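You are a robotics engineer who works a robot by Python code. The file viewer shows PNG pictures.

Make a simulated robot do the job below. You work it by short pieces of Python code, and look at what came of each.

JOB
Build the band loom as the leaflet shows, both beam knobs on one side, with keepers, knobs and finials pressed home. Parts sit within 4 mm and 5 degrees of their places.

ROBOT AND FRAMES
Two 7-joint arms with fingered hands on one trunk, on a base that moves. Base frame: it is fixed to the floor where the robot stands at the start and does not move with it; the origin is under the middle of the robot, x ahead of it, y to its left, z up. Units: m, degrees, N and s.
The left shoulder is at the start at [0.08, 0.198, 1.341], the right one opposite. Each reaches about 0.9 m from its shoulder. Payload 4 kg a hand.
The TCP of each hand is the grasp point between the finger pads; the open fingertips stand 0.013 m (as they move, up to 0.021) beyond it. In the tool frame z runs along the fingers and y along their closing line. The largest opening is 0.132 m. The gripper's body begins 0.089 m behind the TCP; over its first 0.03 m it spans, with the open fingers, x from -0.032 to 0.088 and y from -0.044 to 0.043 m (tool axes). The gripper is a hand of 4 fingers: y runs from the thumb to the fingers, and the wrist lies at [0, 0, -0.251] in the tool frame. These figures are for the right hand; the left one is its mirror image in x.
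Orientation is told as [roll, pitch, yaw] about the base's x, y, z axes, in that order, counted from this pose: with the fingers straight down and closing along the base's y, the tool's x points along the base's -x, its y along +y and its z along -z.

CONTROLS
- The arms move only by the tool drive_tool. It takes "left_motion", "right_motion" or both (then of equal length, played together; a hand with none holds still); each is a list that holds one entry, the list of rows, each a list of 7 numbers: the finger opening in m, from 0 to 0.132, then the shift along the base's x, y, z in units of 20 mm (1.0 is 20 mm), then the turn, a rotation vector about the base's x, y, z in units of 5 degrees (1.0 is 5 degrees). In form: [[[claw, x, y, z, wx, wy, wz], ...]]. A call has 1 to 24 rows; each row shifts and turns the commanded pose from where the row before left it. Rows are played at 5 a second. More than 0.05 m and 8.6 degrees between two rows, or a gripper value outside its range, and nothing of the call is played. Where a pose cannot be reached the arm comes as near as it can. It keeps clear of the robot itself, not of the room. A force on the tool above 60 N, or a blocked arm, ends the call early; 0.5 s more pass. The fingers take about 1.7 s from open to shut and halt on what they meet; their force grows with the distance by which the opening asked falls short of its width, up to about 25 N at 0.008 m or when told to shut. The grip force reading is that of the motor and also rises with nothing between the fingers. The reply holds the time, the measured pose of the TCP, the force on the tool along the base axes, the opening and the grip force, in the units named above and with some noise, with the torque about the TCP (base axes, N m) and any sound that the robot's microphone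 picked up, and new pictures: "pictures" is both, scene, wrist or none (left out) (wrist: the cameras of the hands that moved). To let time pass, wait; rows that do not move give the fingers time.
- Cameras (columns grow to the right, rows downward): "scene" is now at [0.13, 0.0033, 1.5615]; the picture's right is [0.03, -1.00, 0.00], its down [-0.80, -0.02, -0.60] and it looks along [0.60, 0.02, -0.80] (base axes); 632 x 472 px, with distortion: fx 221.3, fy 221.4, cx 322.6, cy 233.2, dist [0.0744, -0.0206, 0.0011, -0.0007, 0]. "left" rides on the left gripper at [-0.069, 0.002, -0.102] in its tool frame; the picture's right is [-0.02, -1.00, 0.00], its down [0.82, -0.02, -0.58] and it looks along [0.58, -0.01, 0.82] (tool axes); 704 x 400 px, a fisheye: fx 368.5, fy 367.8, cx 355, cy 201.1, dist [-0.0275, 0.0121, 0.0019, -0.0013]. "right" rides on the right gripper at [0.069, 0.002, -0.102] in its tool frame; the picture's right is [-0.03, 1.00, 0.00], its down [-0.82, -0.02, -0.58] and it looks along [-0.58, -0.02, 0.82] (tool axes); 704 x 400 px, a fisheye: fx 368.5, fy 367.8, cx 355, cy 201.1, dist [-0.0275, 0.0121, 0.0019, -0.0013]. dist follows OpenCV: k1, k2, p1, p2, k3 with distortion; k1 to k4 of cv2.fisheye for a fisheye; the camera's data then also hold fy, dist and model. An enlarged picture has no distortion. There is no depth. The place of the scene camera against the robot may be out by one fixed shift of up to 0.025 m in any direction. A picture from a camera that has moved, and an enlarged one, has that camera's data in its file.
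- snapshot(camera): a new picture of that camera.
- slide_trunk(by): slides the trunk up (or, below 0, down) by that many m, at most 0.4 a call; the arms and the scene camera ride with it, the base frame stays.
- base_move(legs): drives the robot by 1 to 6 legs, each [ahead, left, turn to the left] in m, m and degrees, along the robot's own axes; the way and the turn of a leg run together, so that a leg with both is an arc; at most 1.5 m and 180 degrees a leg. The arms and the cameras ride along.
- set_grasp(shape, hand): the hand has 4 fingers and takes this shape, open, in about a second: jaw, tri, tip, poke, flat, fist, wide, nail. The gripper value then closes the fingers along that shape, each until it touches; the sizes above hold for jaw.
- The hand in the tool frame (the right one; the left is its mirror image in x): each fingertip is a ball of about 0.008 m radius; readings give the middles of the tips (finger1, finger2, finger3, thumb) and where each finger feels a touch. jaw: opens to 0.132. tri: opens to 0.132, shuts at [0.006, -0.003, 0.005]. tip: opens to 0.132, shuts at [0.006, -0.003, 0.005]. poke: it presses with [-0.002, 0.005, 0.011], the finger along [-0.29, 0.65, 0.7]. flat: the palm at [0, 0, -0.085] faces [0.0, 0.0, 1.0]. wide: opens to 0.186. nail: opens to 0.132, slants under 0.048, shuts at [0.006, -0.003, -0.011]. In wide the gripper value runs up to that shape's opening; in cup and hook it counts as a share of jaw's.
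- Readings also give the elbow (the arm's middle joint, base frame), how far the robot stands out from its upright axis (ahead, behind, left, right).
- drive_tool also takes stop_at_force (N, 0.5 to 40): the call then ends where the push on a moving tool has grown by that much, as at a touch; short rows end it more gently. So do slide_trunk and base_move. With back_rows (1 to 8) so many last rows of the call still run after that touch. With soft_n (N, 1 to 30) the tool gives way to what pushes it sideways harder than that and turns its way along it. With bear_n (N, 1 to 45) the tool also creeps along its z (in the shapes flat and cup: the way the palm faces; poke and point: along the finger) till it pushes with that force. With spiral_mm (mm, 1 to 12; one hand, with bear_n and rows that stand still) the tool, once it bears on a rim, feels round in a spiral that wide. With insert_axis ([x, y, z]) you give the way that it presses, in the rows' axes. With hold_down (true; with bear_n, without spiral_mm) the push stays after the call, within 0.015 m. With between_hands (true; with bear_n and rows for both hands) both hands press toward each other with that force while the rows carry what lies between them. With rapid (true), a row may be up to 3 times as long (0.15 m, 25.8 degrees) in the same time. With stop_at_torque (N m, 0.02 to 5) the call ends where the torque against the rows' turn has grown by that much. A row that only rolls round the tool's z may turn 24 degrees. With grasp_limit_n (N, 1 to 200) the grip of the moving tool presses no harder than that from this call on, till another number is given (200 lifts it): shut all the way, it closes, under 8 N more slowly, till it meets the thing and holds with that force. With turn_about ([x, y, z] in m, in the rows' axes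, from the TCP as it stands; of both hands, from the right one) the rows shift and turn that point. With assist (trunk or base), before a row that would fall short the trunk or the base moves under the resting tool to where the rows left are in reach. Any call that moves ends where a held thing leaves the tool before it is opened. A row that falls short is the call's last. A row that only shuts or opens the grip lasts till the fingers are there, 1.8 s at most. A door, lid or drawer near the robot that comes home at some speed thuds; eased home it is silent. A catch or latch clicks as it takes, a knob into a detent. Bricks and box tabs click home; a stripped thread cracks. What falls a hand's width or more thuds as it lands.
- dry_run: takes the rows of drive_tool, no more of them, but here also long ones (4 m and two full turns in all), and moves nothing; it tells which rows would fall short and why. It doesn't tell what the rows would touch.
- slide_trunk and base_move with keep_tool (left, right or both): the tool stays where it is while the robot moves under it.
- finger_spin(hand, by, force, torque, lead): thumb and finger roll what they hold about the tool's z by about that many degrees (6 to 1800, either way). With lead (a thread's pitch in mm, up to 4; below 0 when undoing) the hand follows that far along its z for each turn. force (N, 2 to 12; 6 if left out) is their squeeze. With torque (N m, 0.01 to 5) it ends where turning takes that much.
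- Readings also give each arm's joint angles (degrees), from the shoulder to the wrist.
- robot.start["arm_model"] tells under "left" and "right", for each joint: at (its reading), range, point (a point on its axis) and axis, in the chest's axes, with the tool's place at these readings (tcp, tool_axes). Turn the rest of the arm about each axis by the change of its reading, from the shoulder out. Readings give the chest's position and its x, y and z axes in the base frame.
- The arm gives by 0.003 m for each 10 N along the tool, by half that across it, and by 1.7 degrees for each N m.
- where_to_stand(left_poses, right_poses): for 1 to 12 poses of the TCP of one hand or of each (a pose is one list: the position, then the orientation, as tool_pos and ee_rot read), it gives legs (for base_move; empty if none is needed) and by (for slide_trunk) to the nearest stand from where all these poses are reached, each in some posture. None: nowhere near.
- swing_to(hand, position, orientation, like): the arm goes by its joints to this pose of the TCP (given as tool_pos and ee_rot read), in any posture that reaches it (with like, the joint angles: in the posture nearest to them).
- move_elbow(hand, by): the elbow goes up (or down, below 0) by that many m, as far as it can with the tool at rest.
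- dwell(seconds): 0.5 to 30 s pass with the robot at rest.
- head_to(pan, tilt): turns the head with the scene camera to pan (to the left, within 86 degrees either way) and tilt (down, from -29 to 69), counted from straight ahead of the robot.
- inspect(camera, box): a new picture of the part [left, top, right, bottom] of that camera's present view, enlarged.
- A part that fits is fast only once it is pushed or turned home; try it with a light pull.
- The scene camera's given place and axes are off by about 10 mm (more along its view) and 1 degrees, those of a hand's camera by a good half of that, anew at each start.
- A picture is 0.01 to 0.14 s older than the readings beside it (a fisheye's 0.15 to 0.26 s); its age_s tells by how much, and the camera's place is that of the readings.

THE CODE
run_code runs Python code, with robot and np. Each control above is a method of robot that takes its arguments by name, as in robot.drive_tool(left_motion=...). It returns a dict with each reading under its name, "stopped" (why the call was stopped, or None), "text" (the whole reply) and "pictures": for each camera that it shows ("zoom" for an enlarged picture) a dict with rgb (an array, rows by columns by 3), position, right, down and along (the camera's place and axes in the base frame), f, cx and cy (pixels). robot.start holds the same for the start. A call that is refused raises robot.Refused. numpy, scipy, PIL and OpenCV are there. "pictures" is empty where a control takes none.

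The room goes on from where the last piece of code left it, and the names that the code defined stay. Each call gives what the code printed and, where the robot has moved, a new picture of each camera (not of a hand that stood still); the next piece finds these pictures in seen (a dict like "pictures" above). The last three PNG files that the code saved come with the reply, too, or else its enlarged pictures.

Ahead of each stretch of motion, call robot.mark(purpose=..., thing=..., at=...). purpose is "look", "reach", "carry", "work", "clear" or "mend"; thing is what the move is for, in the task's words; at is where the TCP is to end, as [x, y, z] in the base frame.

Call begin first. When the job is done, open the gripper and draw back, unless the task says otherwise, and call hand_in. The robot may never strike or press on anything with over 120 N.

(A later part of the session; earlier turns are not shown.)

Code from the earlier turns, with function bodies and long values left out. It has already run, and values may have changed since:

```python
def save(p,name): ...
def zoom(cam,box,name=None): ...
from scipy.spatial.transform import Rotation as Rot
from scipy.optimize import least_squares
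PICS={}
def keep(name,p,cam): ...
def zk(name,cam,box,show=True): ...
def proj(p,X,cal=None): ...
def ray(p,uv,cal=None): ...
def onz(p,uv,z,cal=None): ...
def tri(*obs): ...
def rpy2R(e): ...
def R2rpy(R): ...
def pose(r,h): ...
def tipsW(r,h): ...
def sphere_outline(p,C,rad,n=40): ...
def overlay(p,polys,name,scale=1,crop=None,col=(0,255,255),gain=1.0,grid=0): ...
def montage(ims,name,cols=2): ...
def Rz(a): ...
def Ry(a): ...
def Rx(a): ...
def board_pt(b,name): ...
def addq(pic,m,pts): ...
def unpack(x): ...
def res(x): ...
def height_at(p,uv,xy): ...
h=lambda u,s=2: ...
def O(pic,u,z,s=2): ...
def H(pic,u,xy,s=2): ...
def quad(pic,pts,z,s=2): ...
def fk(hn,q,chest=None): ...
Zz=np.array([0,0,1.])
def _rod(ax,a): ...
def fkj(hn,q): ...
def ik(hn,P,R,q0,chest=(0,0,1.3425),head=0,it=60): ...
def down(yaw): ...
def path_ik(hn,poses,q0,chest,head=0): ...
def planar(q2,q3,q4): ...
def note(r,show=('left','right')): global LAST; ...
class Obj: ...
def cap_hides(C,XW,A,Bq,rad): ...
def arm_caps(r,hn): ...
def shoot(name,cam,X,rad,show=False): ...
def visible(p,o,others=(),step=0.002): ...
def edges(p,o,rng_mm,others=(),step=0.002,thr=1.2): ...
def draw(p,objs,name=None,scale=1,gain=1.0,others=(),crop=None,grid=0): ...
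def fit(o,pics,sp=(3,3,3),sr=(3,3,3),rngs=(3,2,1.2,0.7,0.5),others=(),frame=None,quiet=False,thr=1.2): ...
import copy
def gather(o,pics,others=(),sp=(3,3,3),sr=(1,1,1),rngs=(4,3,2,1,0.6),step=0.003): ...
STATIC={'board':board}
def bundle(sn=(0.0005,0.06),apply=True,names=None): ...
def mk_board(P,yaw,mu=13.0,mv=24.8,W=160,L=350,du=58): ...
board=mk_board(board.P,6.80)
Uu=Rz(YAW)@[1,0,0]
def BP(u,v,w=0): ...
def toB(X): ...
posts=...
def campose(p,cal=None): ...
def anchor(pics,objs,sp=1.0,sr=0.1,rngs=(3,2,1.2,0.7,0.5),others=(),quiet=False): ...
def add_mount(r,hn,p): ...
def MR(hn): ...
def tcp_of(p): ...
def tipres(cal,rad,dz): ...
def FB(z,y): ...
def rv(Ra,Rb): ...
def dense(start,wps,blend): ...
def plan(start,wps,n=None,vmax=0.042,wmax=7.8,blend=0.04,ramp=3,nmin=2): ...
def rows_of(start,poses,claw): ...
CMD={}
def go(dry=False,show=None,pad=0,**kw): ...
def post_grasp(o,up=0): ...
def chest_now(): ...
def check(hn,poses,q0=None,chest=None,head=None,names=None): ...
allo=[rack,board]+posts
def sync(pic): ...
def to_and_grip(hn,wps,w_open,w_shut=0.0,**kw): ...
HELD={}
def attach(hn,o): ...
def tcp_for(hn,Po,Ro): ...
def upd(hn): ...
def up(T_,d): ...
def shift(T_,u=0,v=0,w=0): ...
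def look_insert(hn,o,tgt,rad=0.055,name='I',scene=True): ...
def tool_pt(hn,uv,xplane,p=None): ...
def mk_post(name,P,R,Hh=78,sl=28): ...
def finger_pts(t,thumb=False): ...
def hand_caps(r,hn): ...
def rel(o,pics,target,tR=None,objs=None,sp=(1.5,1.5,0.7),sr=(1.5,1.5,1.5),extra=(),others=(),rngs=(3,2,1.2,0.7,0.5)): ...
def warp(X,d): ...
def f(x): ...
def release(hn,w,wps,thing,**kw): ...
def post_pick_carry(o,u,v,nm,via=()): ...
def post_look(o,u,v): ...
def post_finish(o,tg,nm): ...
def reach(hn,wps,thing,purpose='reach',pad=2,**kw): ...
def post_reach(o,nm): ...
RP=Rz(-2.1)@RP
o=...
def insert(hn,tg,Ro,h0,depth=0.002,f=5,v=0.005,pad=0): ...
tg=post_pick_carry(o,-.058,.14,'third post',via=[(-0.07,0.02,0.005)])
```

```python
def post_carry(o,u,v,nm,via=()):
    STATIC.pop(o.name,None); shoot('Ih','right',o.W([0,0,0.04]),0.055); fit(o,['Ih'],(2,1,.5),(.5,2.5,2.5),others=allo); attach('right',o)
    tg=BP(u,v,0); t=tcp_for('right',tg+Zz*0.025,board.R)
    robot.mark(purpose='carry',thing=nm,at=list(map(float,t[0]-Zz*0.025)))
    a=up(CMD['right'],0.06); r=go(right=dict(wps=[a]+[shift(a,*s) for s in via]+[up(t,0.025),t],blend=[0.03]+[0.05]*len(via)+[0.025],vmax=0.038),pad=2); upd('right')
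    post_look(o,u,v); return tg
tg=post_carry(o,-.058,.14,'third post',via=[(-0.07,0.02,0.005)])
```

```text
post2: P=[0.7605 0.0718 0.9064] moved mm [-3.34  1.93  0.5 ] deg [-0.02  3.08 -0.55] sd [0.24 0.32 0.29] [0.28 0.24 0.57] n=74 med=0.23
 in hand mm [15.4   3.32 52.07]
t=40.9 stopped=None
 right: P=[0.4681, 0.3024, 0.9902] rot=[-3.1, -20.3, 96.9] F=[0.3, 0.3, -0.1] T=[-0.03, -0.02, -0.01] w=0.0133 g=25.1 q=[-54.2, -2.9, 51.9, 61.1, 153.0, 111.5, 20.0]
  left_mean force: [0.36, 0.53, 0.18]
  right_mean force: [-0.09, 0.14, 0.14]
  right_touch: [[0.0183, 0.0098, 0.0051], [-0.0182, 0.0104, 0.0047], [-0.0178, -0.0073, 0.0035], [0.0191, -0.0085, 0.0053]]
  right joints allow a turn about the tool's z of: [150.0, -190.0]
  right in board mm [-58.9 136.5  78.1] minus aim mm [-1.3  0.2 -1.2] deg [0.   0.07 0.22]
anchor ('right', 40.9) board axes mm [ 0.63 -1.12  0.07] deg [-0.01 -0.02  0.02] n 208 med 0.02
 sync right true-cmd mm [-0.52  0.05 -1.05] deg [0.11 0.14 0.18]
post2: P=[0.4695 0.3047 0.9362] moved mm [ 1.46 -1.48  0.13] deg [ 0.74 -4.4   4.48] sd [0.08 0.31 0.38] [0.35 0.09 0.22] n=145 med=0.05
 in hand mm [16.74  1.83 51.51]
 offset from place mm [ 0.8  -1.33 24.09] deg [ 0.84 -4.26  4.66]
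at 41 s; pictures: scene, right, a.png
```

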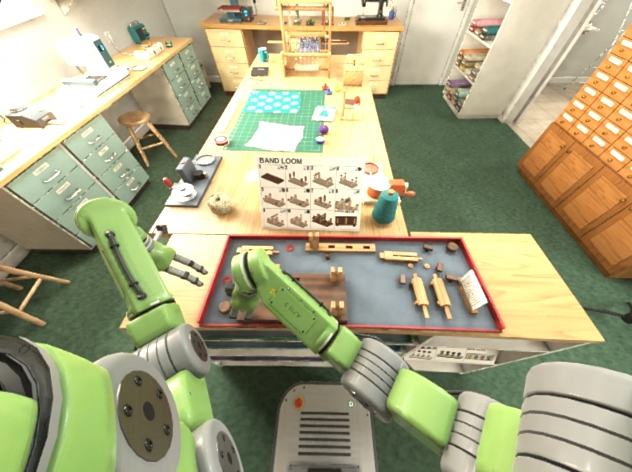

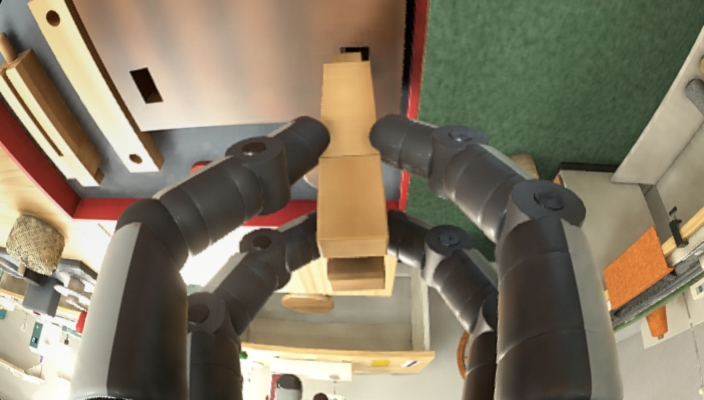

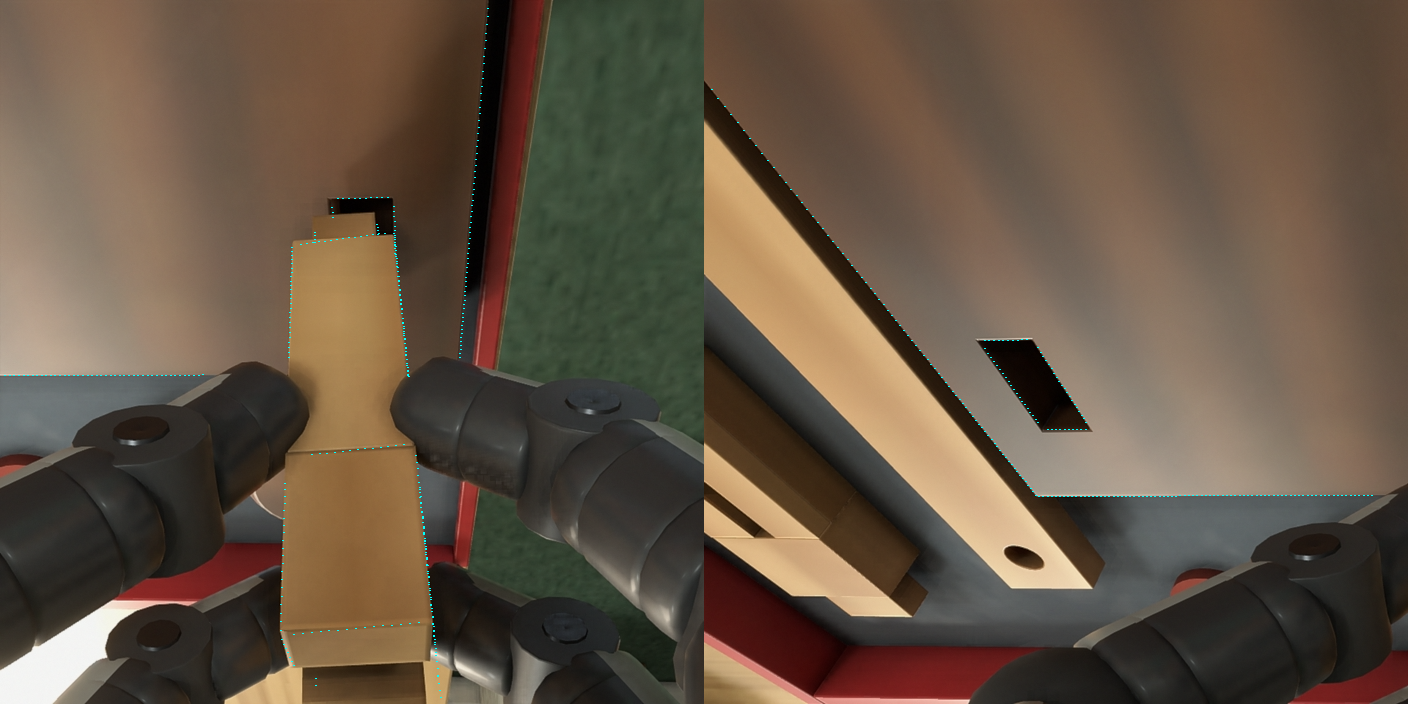

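```python
fit(o,['Ih'],(1.5,1.5,.4),(1.5,3,3),rngs=(1.5,1,.7,.5),others=[board]); attach('right',o)
print(np.round((o.P-tg)@board.R*1000,2),np.round(np.degrees(rv(board.R,o.R))@board.R,2))
r=go(right=dict(wps=[tcp_for('right',tg+Zz*0.021,board.R)],wmax=2.5,ramp=1),pad=2); upd('right'); post_look(o,-.058,.14)
```

```text
post2: P=[0.4695 0.3047 0.9363] moved mm [ 0.01 -0.07  0.05] deg [ 0.01 -0.02  0.02] sd [0.08 0.3  0.3 ] [0.31 0.09 0.21] n=145 med=0.05
 in hand mm [16.79  1.82 51.44]
[ 0.81 -1.4  24.14] [ 0.84 -4.29  4.68]
t=42.1 stopped=None
 right: P=[0.4712, 0.3064, 0.9877] rot=[1.4, -19.4, 90.9] F=[0.0, 0.1, -0.6] T=[-0.01, 0.0, 0.03] w=0.0133 g=25.1 q=[-53.3, 0.4, 50.6, 58.2, 153.8, 113.6, 23.6]
  left_mean force: [-0.19, 0.01, 0.38]
  right_mean force: [-0.11, -0.1, -0.22]
  right_touch: [[0.0177, 0.0098, 0.0045], [-0.0178, 0.011, 0.0044], [-0.0182, -0.0079, 0.0045], [0.0188, -0.0081, 0.0052]]
  right joints allow a turn about the tool's z of: [150.0, -200.0]
  right in board mm [-55.3 140.1  75.6] minus aim mm [-0.3  1.6  0.5] deg [ 0.06 -0.08  0.26]
anchor ('right', 42.1) board axes mm [ 0.77 -0.54 -0.65] deg [-0.   -0.   -0.04] n 161 med 0.03
 sync right true-cmd mm [-0.54  0.3   0.85] deg [0.07 0.17 0.29]
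post2: P=[0.4678 0.3062 0.9341] moved mm [-0.02 -0.05  0.08] deg [ 0.03  0.03 -0.05] sd [0.08 0.31 0.38] [0.35 0.09 0.22] n=146 med=0.05
 in hand mm [16.81  1.84 51.34]
 offset from place mm [-0.72  0.3  21.95] deg [0.1  0.2  0.24]
at 42 s; pictures: scene, right, a.png
```

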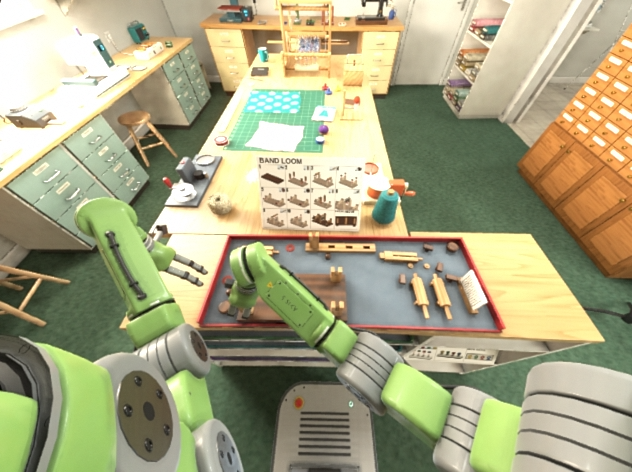

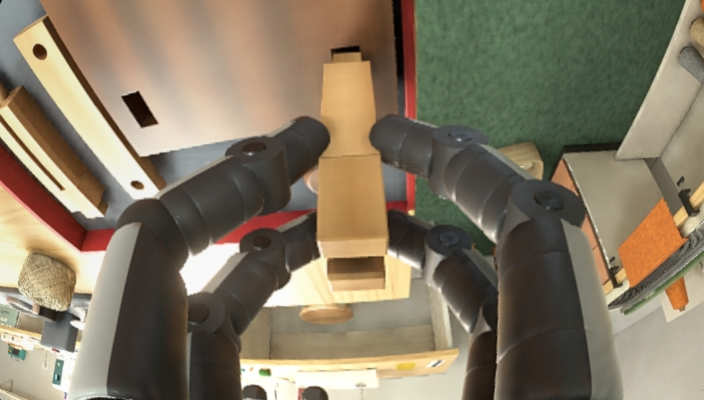

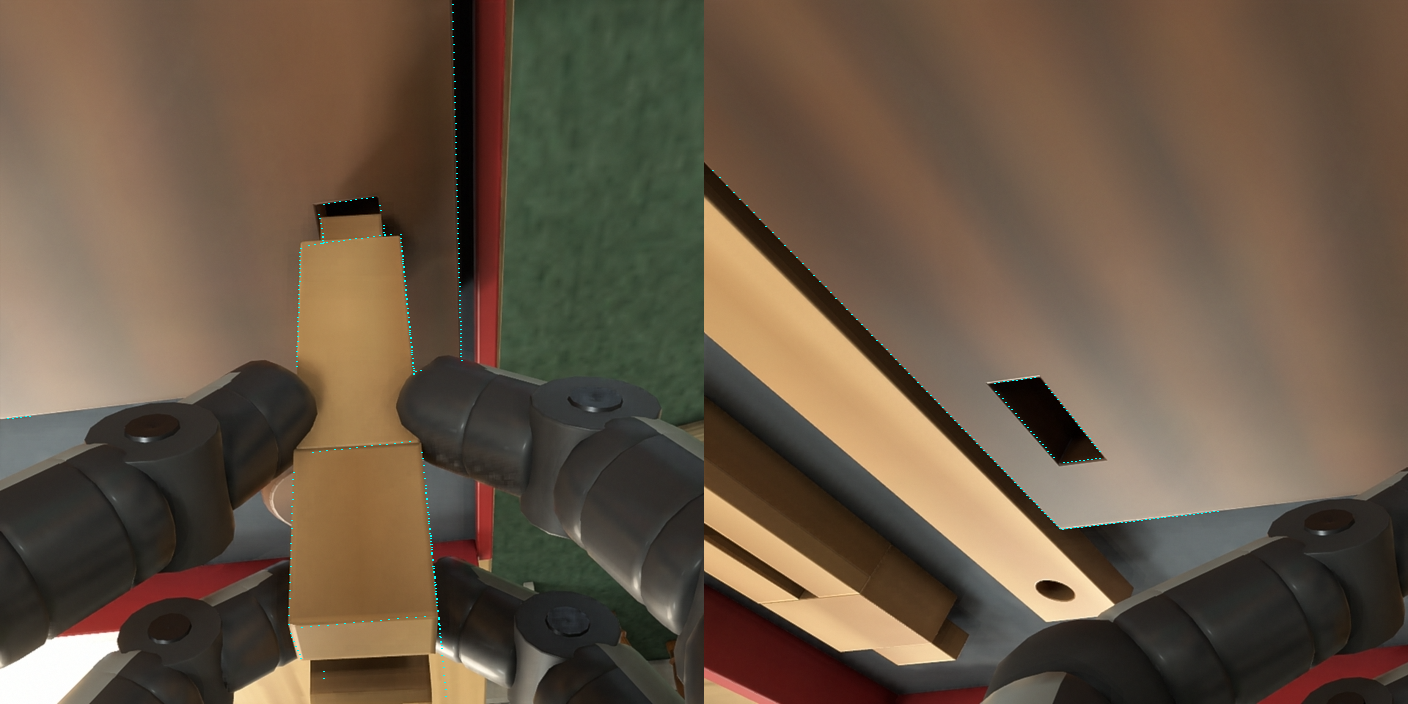

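```python
def score(o,pics,others=(),tol=0.35):
    tot=0;n_=0
    for p in pics:
        p=PICS[p] if isinstance(p,str) else p; n_+=len(visible(p,o,others)[0]); X,uv,n,ppm=edges(p,o,0.7,others)
        if len(X): tot+=np.exp(-0.5*(((proj(p,o.W(X))-uv)*n).sum(1)/ppm/(tol*0.5))**2).sum()
    return tot/max(n_,1)
def mfit(o,pics,sp,sr,others=(),N=14,rngs=(1.5,1,.7,.5),frame=None,seed=0,thr=1.2):
    F=board.R if frame is None else frame; rng=np.random.default_rng(seed); P0,R0_=o.P.copy(),o.R.copy(); res=[]; others=[q for q in others if q is not o]
    for k in range(N):
        q=copy.copy(o); g=rng.normal(size=6)*(0.7 if k else 0); q.P=P0+F@(g[:3]*np.array(sp)/1000); q.R=Rot.from_rotvec(F@(g[3:]*np.radians(sr))).as_matrix()@R0_
        fit(q,pics,sp,sr,rngs=rngs,others=others,frame=F,quiet=True,thr=thr)
        d=np.r_[(q.P-P0)@F*1000/(np.array(sp)+1e-4),np.degrees(rv(R0_,q.R))@F/(np.array(sr)+1e-4)]
        res.append((score(q,pics,others)-0.004*d@d,q.P,q.R))
    res.sort(key=lambda a:-a[0])
    for a in res[:3]: print('   score',round(a[0],3),'mm',np.round((a[1]-P0)@F*1000,2),'deg',np.round(np.degrees(rv(R0_,a[2]))@F,2))
    o.P,o.R=res[0][1],res[0][2]; return o
for q in posts:
    for a in(-1,1): q.seg((-9,8.5*a,78),(9,8.5*a,78))
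shoot('Ih3','right',o.W([0,0,0.06]),0.04)
mfit(o,['Ih','Ih3'],(1,1,.4),(1,2,3),others=[board],N=20); attach('right',o)
print(np.round((o.P-tg)@board.R*1000,2),np.round(np.degrees(rv(board.R,o.R))@board.R,2))
montage([draw('Ih',[o,board],others=posts),draw('Ih3',[o],others=posts)],'a.png')
```

```text
score 0.738 mm [ 0.01  0.19 -0.1 ] deg [ 0.07 -0.01  0.05]
   score 0.738 mm [0.   0.1  0.07] deg [ 0.16 -0.01  0.02]
   score 0.738 mm [0.   0.17 0.08] deg [ 0.2  -0.01  0.04]
 in hand mm [16.67  1.84 51.5 ]
[-0.72  0.49 21.85] [0.16 0.19 0.29]
at 42 s; pictures: a.png
```

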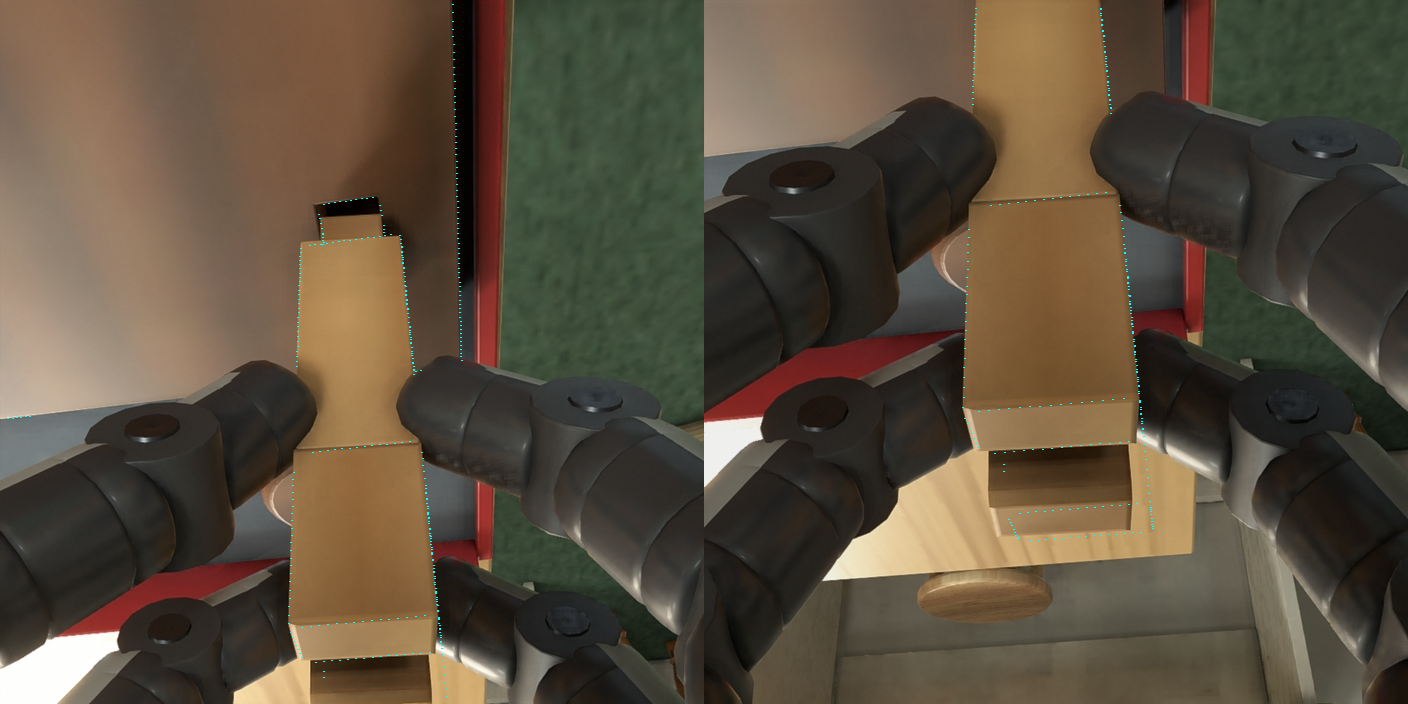

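```python
def pnp(o,obs,sp=(2,2,.5),sr=(3,5,5),frame=None):
    F=board.R if frame is None else frame; P0,R0_=o.P.copy(),o.R.copy(); sg=np.r_[np.array(sp)/1000,np.radians(sr)]+1e-8
    def ps(x): return P0+F@(x[:3]*sg[:3]), Rot.from_rotvec(F@(x[3:]*sg[3:])).as_matrix()@R0_
    def f(x):
        P,R=ps(x); return np.r_[np.concatenate([(proj(PICS[k],P+R@np.array(X)/1000)[0]-u)/1.2 for k,X,u in obs]),x]
    s=least_squares(f,np.zeros(6)); o.P,o.R=ps(s.x); print(' pnp moved mm',np.round(s.x[:3]*sg[:3]*1000,2),'deg',np.round(np.degrees(s.x[3:]*sg[3:]),2),'res',np.round(s.fun[:-6]*1.2,1))
pnp(o,[('Ih3',(9,-18,78),(259,408)),('Ih3',(-9,-18,78),(433,397)),('Ih3',(9,18,78),(293,535)),('Ih3',(-9,18,78),(427,530)),('Ih3',(9,-18,50),(266,203)),('Ih3',(-9,-18,50),(415,194)),('Ih',(9,-18,0),(301,242)),('Ih',(-9,-18,0),(401,235))])
print(score(o,['Ih','Ih3'],[board])); fit(o,['Ih','Ih3'],(1,1,.4),(1,1,1),rngs=(.8,.5),others=[board]); print(score(o,['Ih','Ih3'],[board])); attach('right',o)
print(np.round((o.P-tg)@board.R*1000,2),np.round(np.degrees(rv(board.R,o.R))@board.R,2))
montage([draw('Ih',[o,board],others=posts),draw('Ih3',[o],others=posts)],'a.png')
```

```text
pnp moved mm [ 1.06  0.24 -0.85] deg [-0.45  0.26 -4.34] res [-0.8 -0.9  1.   1.3  0.8  0.8 -0.1 -0.3 -0.7 -0.6 -0.2  0.2  0.1 -0.4  0.1  0.5]
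0.6975143083502247
post2: P=[0.4691 0.3065 0.9332] moved mm [ 0.23 -0.25  0.06] deg [-0.39 -0.11 -0.19] sd [0.11 0.19 0.17] [0.18 0.08 0.26] n=217 med=0.07
0.8473684170997359
 in hand mm [16.81  0.54 52.25]
[ 0.57  0.48 21.06] [-0.66  0.32 -4.25]
at 42 s; pictures: a.png
```

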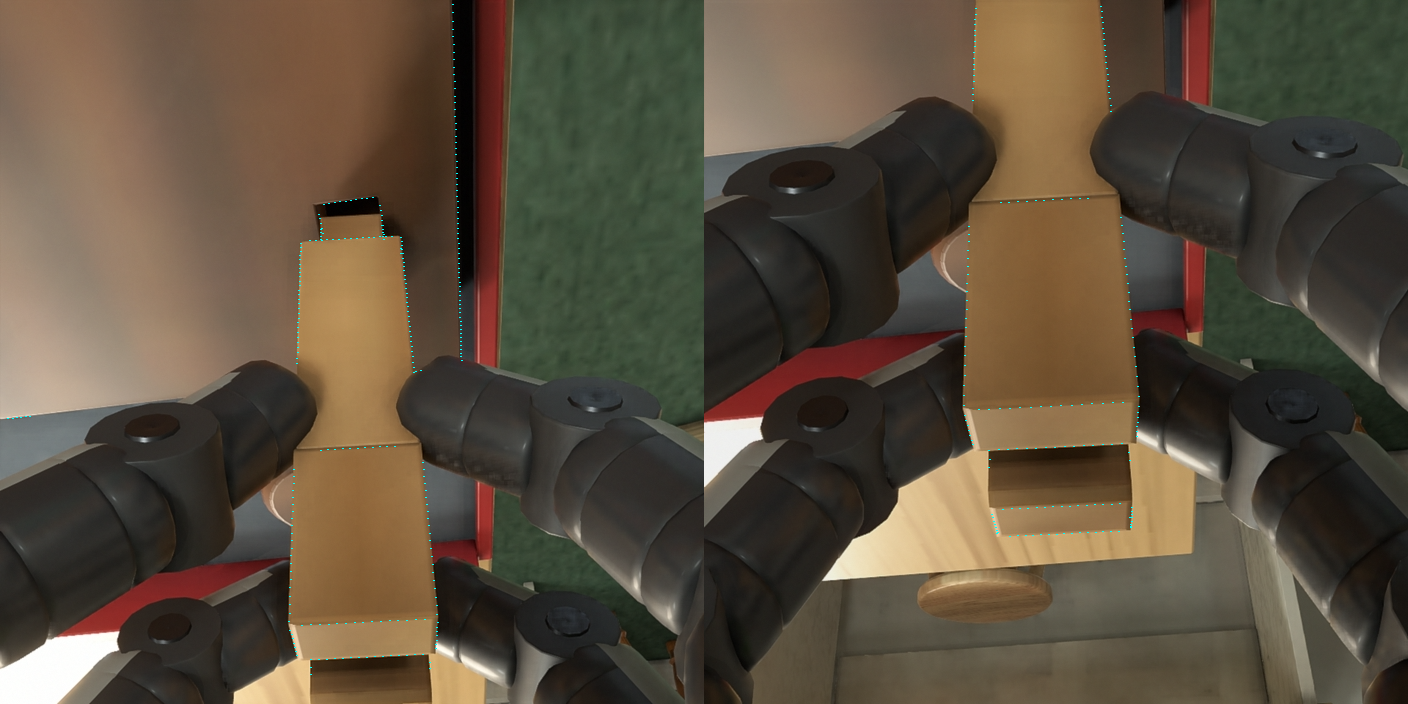

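```python
INH=(HELD['right'][1].copy(),HELD['right'][2].copy())
if post_finish(o,tg,'third post'):
    o=posts[0]; post_reach(o,'fourth post')
```

```text
t=44.1 stopped=None
 right: P=[0.4702, 0.3044, 0.9678] rot=[1.0, -20.0, 94.8] F=[-0.1, 1.0, 2.9] T=[0.03, 0.01, 0.02] w=0.0138 g=25.0 q=[-52.6, 0.5, 47.9, 57.8, 157.2, 109.6, 20.6]
  right_touch: [[0.0176, 0.0106, 0.0047], [-0.0195, 0.0112, 0.0037], [-0.0183, -0.007, 0.0037], [0.0193, -0.0071, 0.0038]]
  right joints allow a turn about the tool's z of: [150.0, -190.0]
  right in board mm [-56.5 138.2  55.7] minus aim mm [-0.3  0.4  2.9] deg [-0.07 -0.34 -0.51]
 left to go mm [0.1 0.4 0.8]
t=46.7 stopped=None
 right: P=[0.4722, 0.304, 1.0254] rot=[1.1, -20.0, 95.0] F=[-0.7, 0.2, 0.2] T=[0.0, -0.02, -0.03] w=0.0447 g=0.0 q=[-52.7, 0.6, 54.7, 58.4, 151.2, 120.7, 16.4]
  right joints allow a turn about the tool's z of: [160.0, -190.0]
  right in board mm [-54.6 137.6 113.3] minus aim mm [ 1.7 -0.2  0.5] deg [-0.07 -0.25 -0.27]
t=49.6 stopped=None
 right: P=[0.7562, 0.137, 1.0143] rot=[-0.1, -20.3, 94.6] F=[0.0, 1.0, 0.5] T=[-0.02, 0.0, -0.01] w=0.0447 g=0.1 q=[-17.0, 29.2, 37.4, 34.7, 160.9, 115.3, -16.8]
  left_mean force: [0.09, 0.22, -0.02]
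  right_mean force: [-0.03, 0.26, -0.4]
  right joints allow a turn about the tool's z of: [190.0, -150.0]
  right in board mm [207.6 -61.9 102.2] minus aim mm [ 0.4 -1.3 -1.3] deg [ 0.3  -0.11 -0.12]
anchor ('right', 49.6) board axes mm [-0.44 -0.32  1.54] deg [-0.02 -0.05 -0.06] n 198 med 0.08
 sync right true-cmd mm [-0.37 -1.13 -0.81] deg [ 0.13 -0.09 -0.18]
at 50 s; pictures: scene, right, b.png
```

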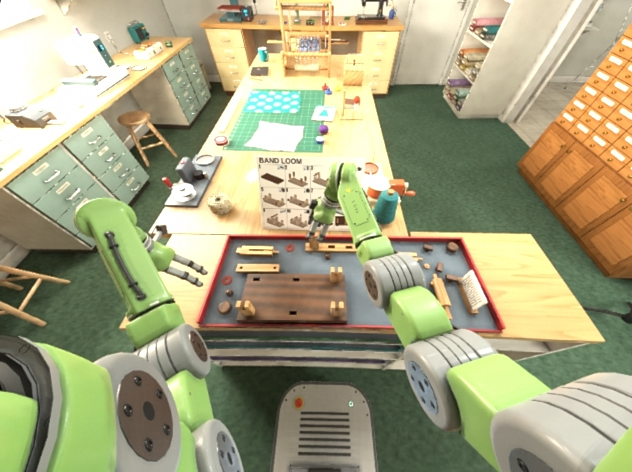

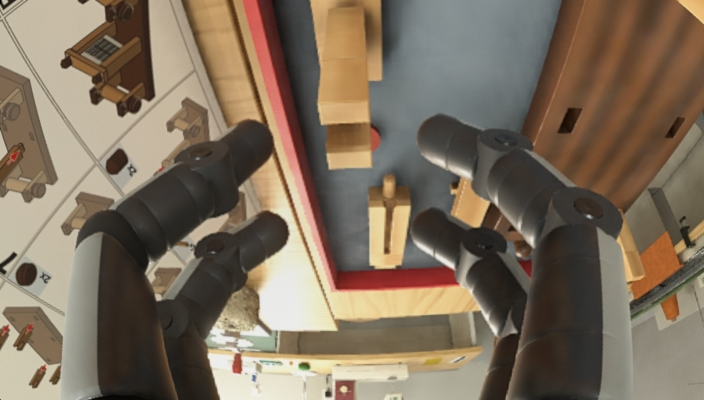

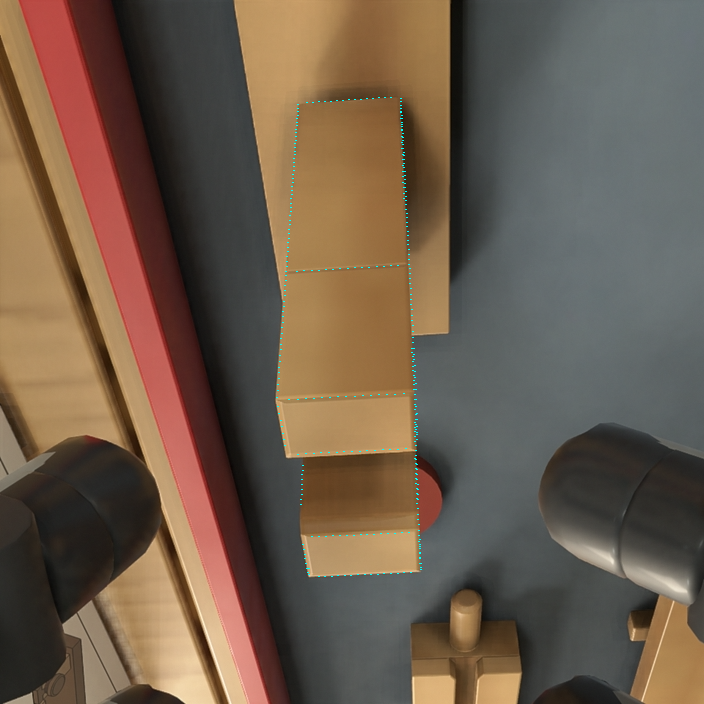

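```python
t=post_grasp(o); robot.mark(purpose='reach',thing='fourth post',at=list(map(float,t[0])))
r=go(right=to_and_grip('right',[t],0.045,vmax=0.022,ramp=2))
assert len(r.get('right_touch',[]))>=4 and 0.011<r['right_gripper_width']<0.02
STATIC.pop(o.name,None); attach('right',o); u,v=.058,.14; tg=BP(u,v,0); t=tcp_for('right',tg+Zz*0.025,board.R)
robot.mark(purpose='carry',thing='fourth post',at=list(map(float,t[0]-Zz*0.025)))
r=go(right=dict(wps=[up(CMD['right'],0.055),up(t,0.025),t],blend=[0.03,0.025],vmax=0.038),pad=2); upd('right')
shoot('Ih','right',BP(u,v,0.035),0.055); shoot('Ih2','right',BP(-0.03,v,0),0.06); shoot('Ih3','right',o.W([0,0,0.06]),0.04)
anchor(['Ih','Ih2'],[board],others=posts); sync('Ih'); upd('right')
mfit(o,['Ih','Ih3'],(1,1,.5),(1,1.5,1.5),others=[board],N=10); attach('right',o)
print(np.round((o.P-tg)@board.R*1000,2),np.round(np.degrees(rv(board.R,o.R))@board.R,2))
montage([draw('Ih',[o,board],others=posts),draw('Ih3',[o],others=posts)],'a.png')
```

```text
t=53.0 stopped=None
 right: P=[0.7565, 0.1396, 0.9614] rot=[-0.2, -19.7, 94.6] F=[0.4, -0.3, 0.0] T=[-0.01, -0.03, 0.02] w=0.0141 g=17.2 q=[-17.3, 30.8, 30.1, 35.7, 163.6, 108.8, -14.6]
  left_mean force: [0.11, 0.04, -0.15]
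  right_mean force: [0.13, -0.16, 0.47]
  right_touch: [[0.0184, 0.0102, 0.0038], [-0.0167, 0.0107, 0.003], [-0.017, -0.0064, 0.0038], [0.0192, -0.0076, 0.0048]]
  right joints allow a turn about the tool's z of: [180.0, -150.0]
  right in board mm [208.2 -59.3  49.3] minus aim mm [1.  1.3 0.8] deg [-0.31 -0.18 -0.16]
 in hand mm [17.21 -0.1  51.94]
t=56.7 stopped=None
 right: P=[0.5842, 0.3184, 0.9924] rot=[0.1, -20.1, 94.9] F=[0.0, 0.4, -0.4] T=[0.02, 0.01, -0.04] w=0.0137 g=17.2 q=[-43.2, 22.2, 36.2, 47.6, 157.9, 111.6, 10.7]
  left_mean force: [-0.05, -0.28, -0.03]
  right_mean force: [-0.05, 0.04, -0.39]
  right_touch: [[0.0171, 0.0112, 0.0054], [-0.0169, 0.0113, 0.003], [-0.016, -0.0073, 0.003], [0.0187, -0.0065, 0.0049]]
  right joints allow a turn about the tool's z of: [160.0, -180.0]
  right in board mm [ 58.3 138.6  80.3] minus aim mm [0.4 0.4 0.6] deg [-0.04 -0.02 -0.26]
anchor ('right', 56.7) board axes mm [ 0.53  1.85 -0.5 ] deg [ 0.08 -0.05 -0.04] n 138 med 0.06
 sync right true-cmd mm [0.92 0.28 0.38] deg [-0.04  0.11 -0.11]
   score 0.759 mm [-1.37  0.13  0.25] deg [ 1.5  -0.72 -2.41]
   score 0.758 mm [-1.43  0.1   0.29] deg [ 1.53 -0.72 -2.24]
   score 0.755 mm [-1.43  0.18  0.13] deg [ 1.39 -0.69 -2.25]
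 in hand mm [17.04  1.28 51.74]
[-0.56  0.37 25.63] [ 1.46 -0.61 -2.52]
at 57 s; pictures: scene, right, a.png
```

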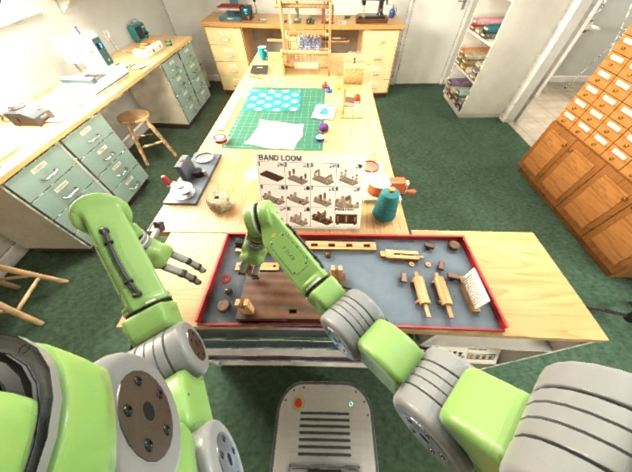

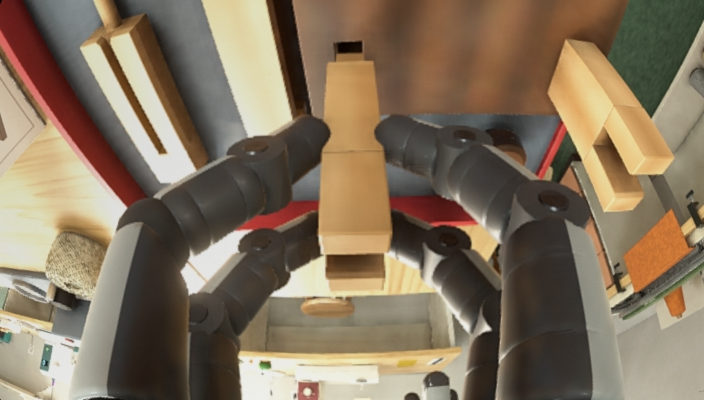

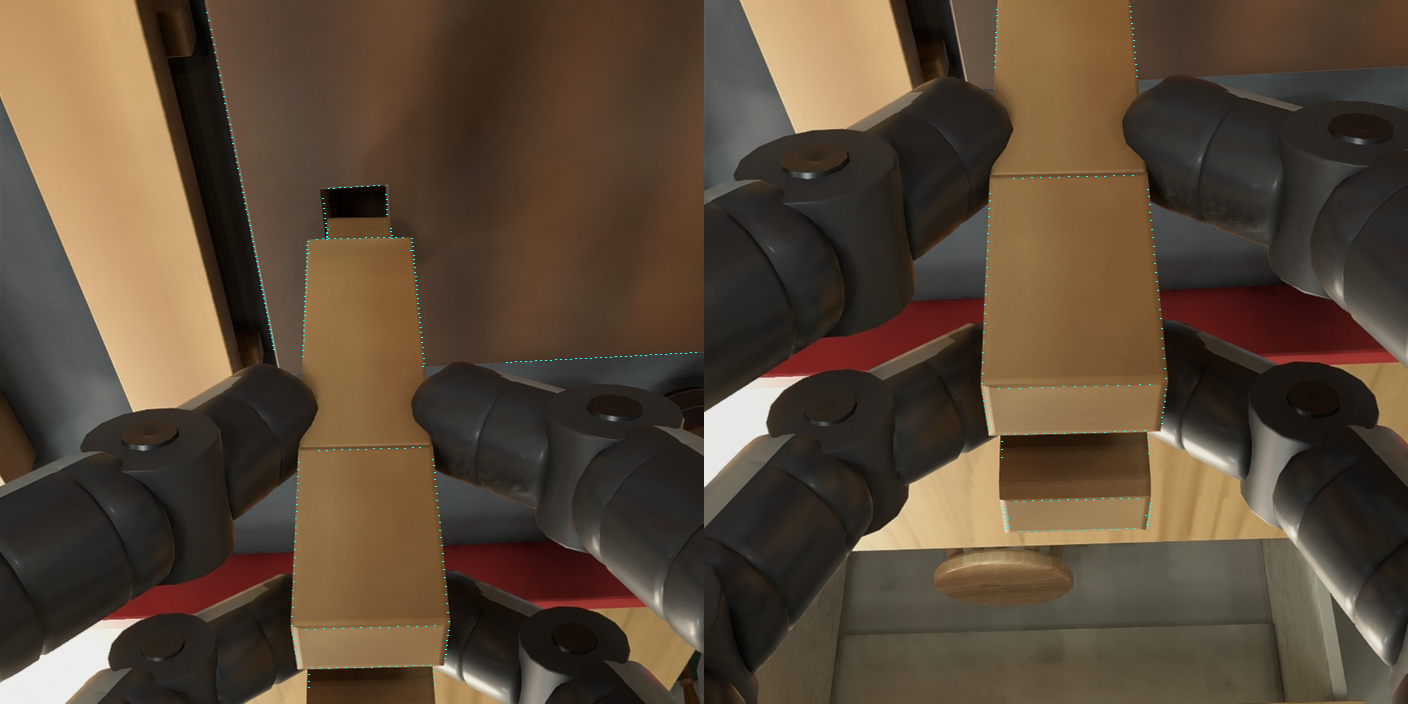

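```python
shoot('Rbar','right',BP(0.10,0.09,0),0.06); shoot('Rup','right',BP(0.175,0.14,-0.01),0.07)
shoot('S3a','scene',BP(0.0,-0.13,0.02),0.11); anchor(['S3a'],[board,posts[2],posts[3]],others=posts)
shoot('S3b','scene',np.array([0.61,-0.29,0.915]),0.075); shoot('S3c','scene',np.array([0.70,-0.35,0.905]),0.05); shoot('S3d','scene',np.array([0.81,-0.355,0.905]),0.06); shoot('S3e','scene',np.array([0.65,-0.197,0.905]),0.04); shoot('S3f','scene',np.array([0.75,-0.21,0.9]),0.07); shoot('S3g','scene',np.array([0.63,-0.408,0.93]),0.07)
insert('right',tg,board.R,0.020)
montage([overlay(k,[],None,grid=50) for k in('Rbar','Rup')],'a.png'); overlay('S3b',[],'b.png',scale=2,grid=50); montage([overlay(k,[],None,grid=50) for k in('S3c','S3d','S3e','S3g')],'c.png')
```

```text
anchor ('scene', 56.7) board axes mm [ 0.22  0.18 -0.43] deg [-0.02 -0.01  0.05] n 107 med 0.07
t=58.5 stopped=None
 right: P=[0.5863, 0.32, 0.9662] rot=[0.9, -18.9, 97.4] F=[-0.6, -0.7, 2.3] T=[-0.06, 0.04, 0.05] w=0.0137 g=17.6 q=[-43.1, 25.3, 31.9, 44.1, 160.0, 107.8, 9.0]
  right_touch: [[0.0172, 0.0114, 0.0051], [-0.0167, 0.0112, 0.0036], [-0.0157, -0.0072, 0.0043], [0.0186, -0.0068, 0.005]]
  right joints allow a turn about the tool's z of: [160.0, -180.0]
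  right in board mm [ 60.6 140.   54.1] minus aim mm [0.5 0.3 1.6] deg [0.28 0.04 0.1 ]
 left to go mm [ 0.5  0.6 -0.4]
at 59 s; pictures: scene, right, a.png, b.png, c.png
```

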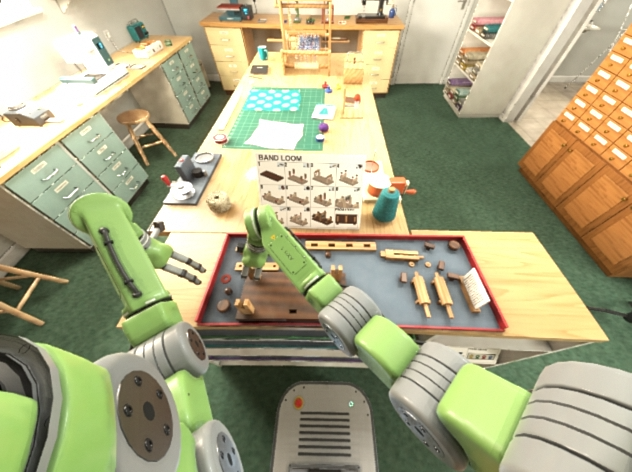

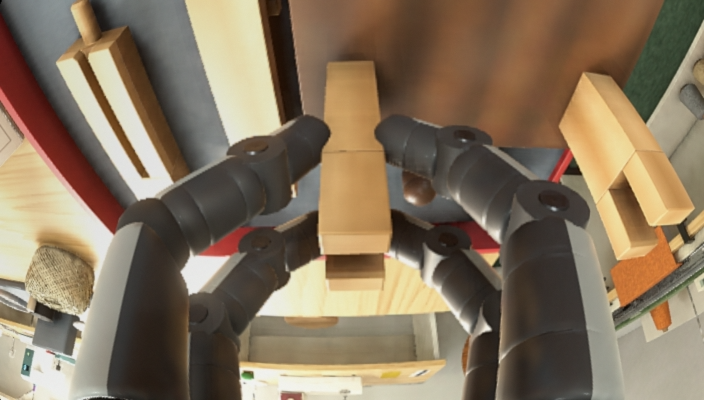

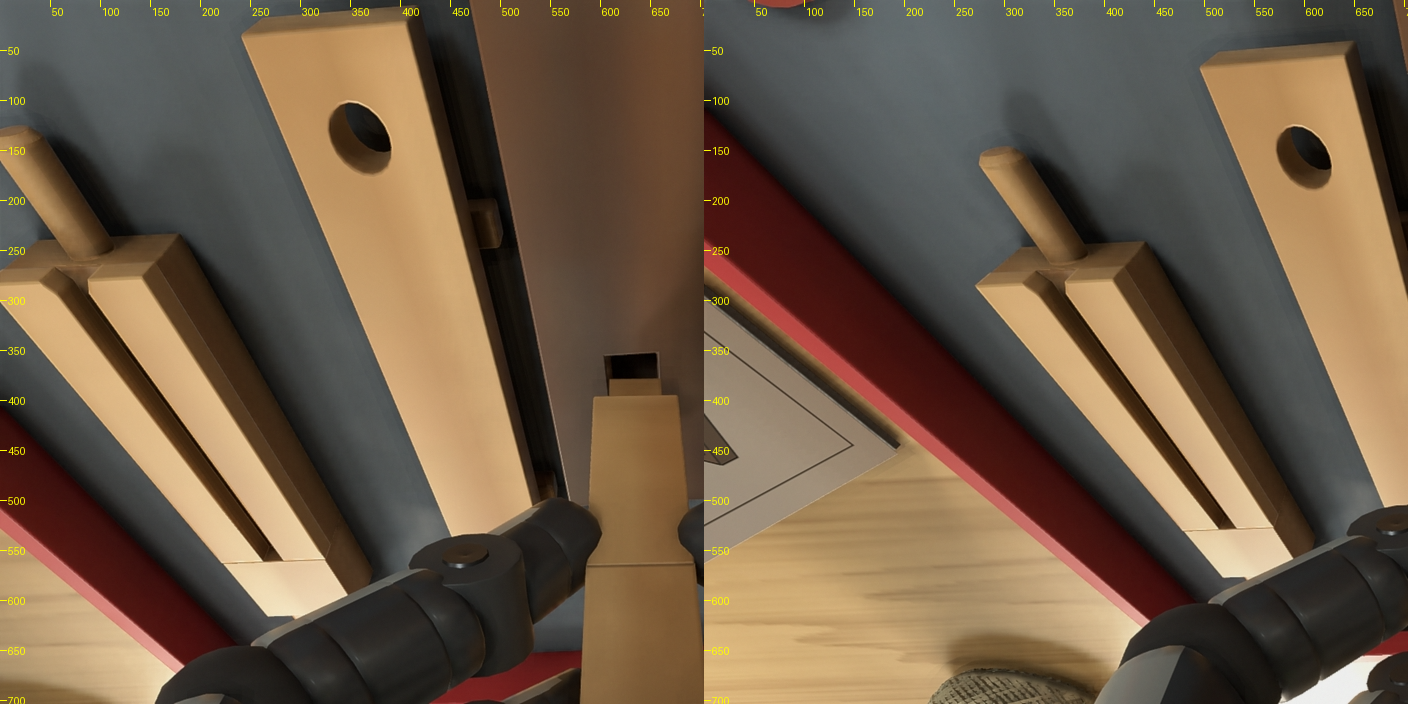

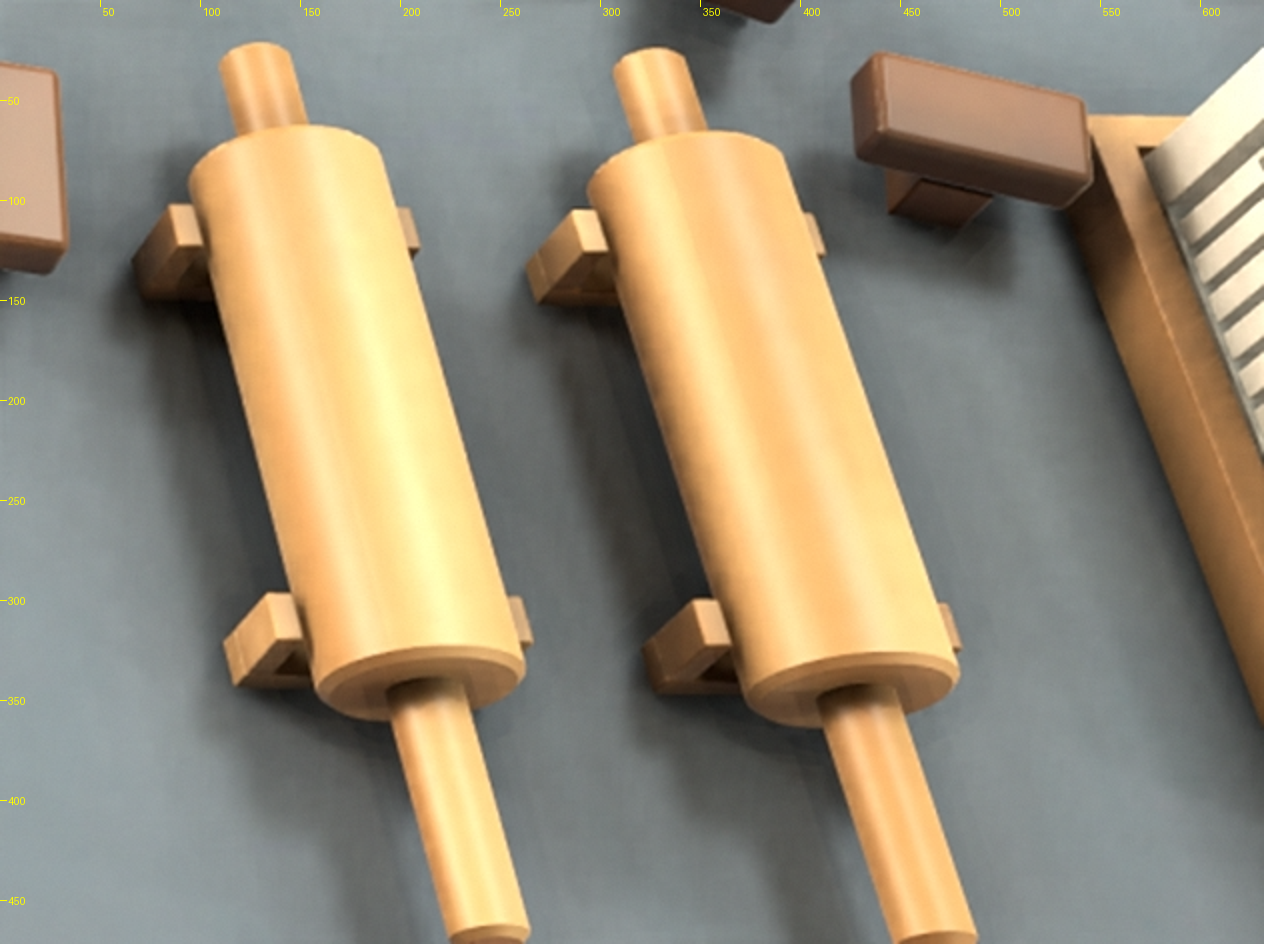

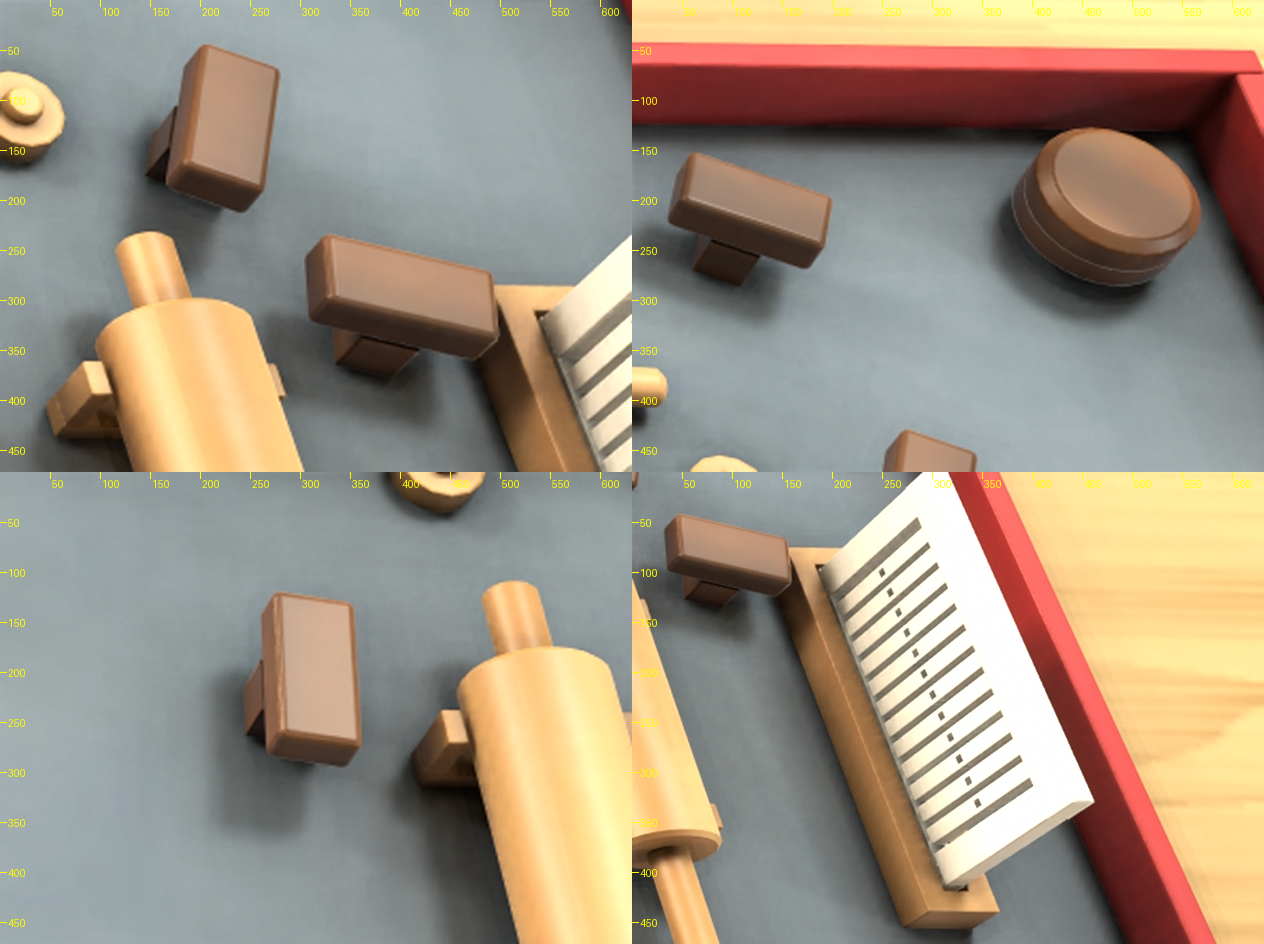

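```python
RB=np.stack([board.R[:,1],board.R[:,2],board.R[:,0]],1)   # local z along +u
print(toB(tri(('Sb1',h((513,655))),('S3b',h((420,686))))[0]),toB(tri(('Sb1',h((891,622))),('S3b',h((851,691))))[0]))
def mk_beam(name,P,R,Lb=94,la=42,ls=21,rb=18):
    o=Obj(name,P,R); o.cyl(rb,-Lb/2+1,Lb/2-1); o.cyl(6,-Lb/2-la+1,-Lb/2,rims=(0,)); o.cyl(6,Lb/2,Lb/2+ls-1,rims=(1,)); return o
beams=[]
for i,(a,b) in enumerate([((513,655),(420,686)),((891,622),(851,691))]):
    X=tri(('Sb1',h(a)),('S3b',h(b)))[0]; X=O('S3b',b,board.P[2]+0.002); bm=mk_beam(f'beam{i+1}',X+Uu*0.047,RB)
    q=copy.deepcopy(bm); q.circ=[]; fit(q,['Sb1','S3b'],(0,3,5),(0,.5,1.5)); bm.P,bm.R=q.P,q.R; print(toB(bm.P))
    for r_,z in((18,-46),(18,46),(6,-88),(6,67)):
        c=Obj('c',bm.P,bm.R).circle(r_,z); fit(c,['Sb1','S3b'],(4,.2,.2),(0,0,0),others=[bm],quiet=True,rngs=(3,2,1,.6)); print('   rim',r_,z,round(z+1000*(c.P-bm.P)@Uu,1))
    beams.append(bm)
montage([draw(k,beams) for k in('Sb1','S3b')],'a.png')
for nm,a,b in [('k4',('Sh',h((282,291))),('S3c',(325,234))),('k4',('Sh',h((456,309))),('S3c',(497,270))),('k3',('Sh',h((230,143))),('S3c',(280,69))),('k2',('Su2',h((638,740))),('S3e',(354,602-472))),('k1',('Su2',h((1177,183))),('S3d',(833-632,198))),('k4b',('Sh',h((310,432))),('S3c',(335,363)))]:
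    X,e=tri(a,b); print(nm,np.round(toB(X)*1000,1),e)
X,e=tri(('Rbar',(360,138)),('Sl1',h((1027,652)))); print('bar hole',toB(X)*1000,e); X,e=tri(('Rbar',(241,37)),('Sl1',h((1130,577)))); print('bar far right',toB(X)*1000,e); X,e=tri(('Rbar',(410,20)),('Sl1',h((1120,716)))); print('bar near right',toB(X)*1000,e)
print(toB(O('Sl1',(148,792),X[2]))*1000,toB(O('Sl1',(180,649),X[2]))*1000,toB(O('Sl1',(262,712),X[2]))*1000)
```

```text
[-0.024  -0.4291 -0.0031] [-0.0234 -0.4997 -0.0038]
beam1: P=[ 0.6145 -0.2494  0.9142] moved mm [ 0.   -2.27  0.04] deg [-0.   -0.06 -1.33] sd [0.   1.32 2.95] [0.   0.49 0.24] n=180 med=0.33
[ 0.0211 -0.4288  0.002 ]
   rim 18 -46 -47.0
   rim 18 46 44.6
   rim 6 -88 -88.8
   rim 6 67 65.3
beam2: P=[ 0.6228 -0.3165  0.9122] moved mm [ 0.   -0.24 -1.91] deg [0.   0.17 1.05] sd [0.   1.25 2.12] [0.   0.49 0.3 ] n=227 med=0.45
[ 0.0214 -0.4964  0.0001]
   rim 18 -46 -46.4
   rim 18 46 44.3
   rim 6 -88 -87.9
   rim 6 67 66.7
k4 [  91.8 -539.4   -0.8] [np.float64(0.2), np.float64(0.2)]
k4 [  83.9 -574.9   -1.4] [np.float64(0.0), np.float64(0.0)]
k3 [ 134.  -542.9   -0.5] [np.float64(0.5), np.float64(0.5)]
k2 [  85.5 -393.3   -0.5] [np.float64(0.3), np.float64(0.3)]
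k1 [ 209.4 -530.2   -1. ] [np.float64(0.4), np.float64(0.4)]
k4b [  73.3 -547.5  -26.7] [np.float64(0.5), np.float64(0.5)]
bar hole [107.7041  84.0677  -6.8184] [np.float64(0.3), np.float64(0.3)]
bar far right [123.2338  68.6732  -8.1383] [np.float64(0.6), np.float64(0.6)]
bar near right [92.033  67.9342 -6.2053] [np.float64(0.5), np.float64(0.5)]
[ 91.8639 223.1301  -6.2053] [121.6139 223.1436  -6.2053] [106.7953 207.4721  -6.2053]
at 59 s; pictures: a.png
```

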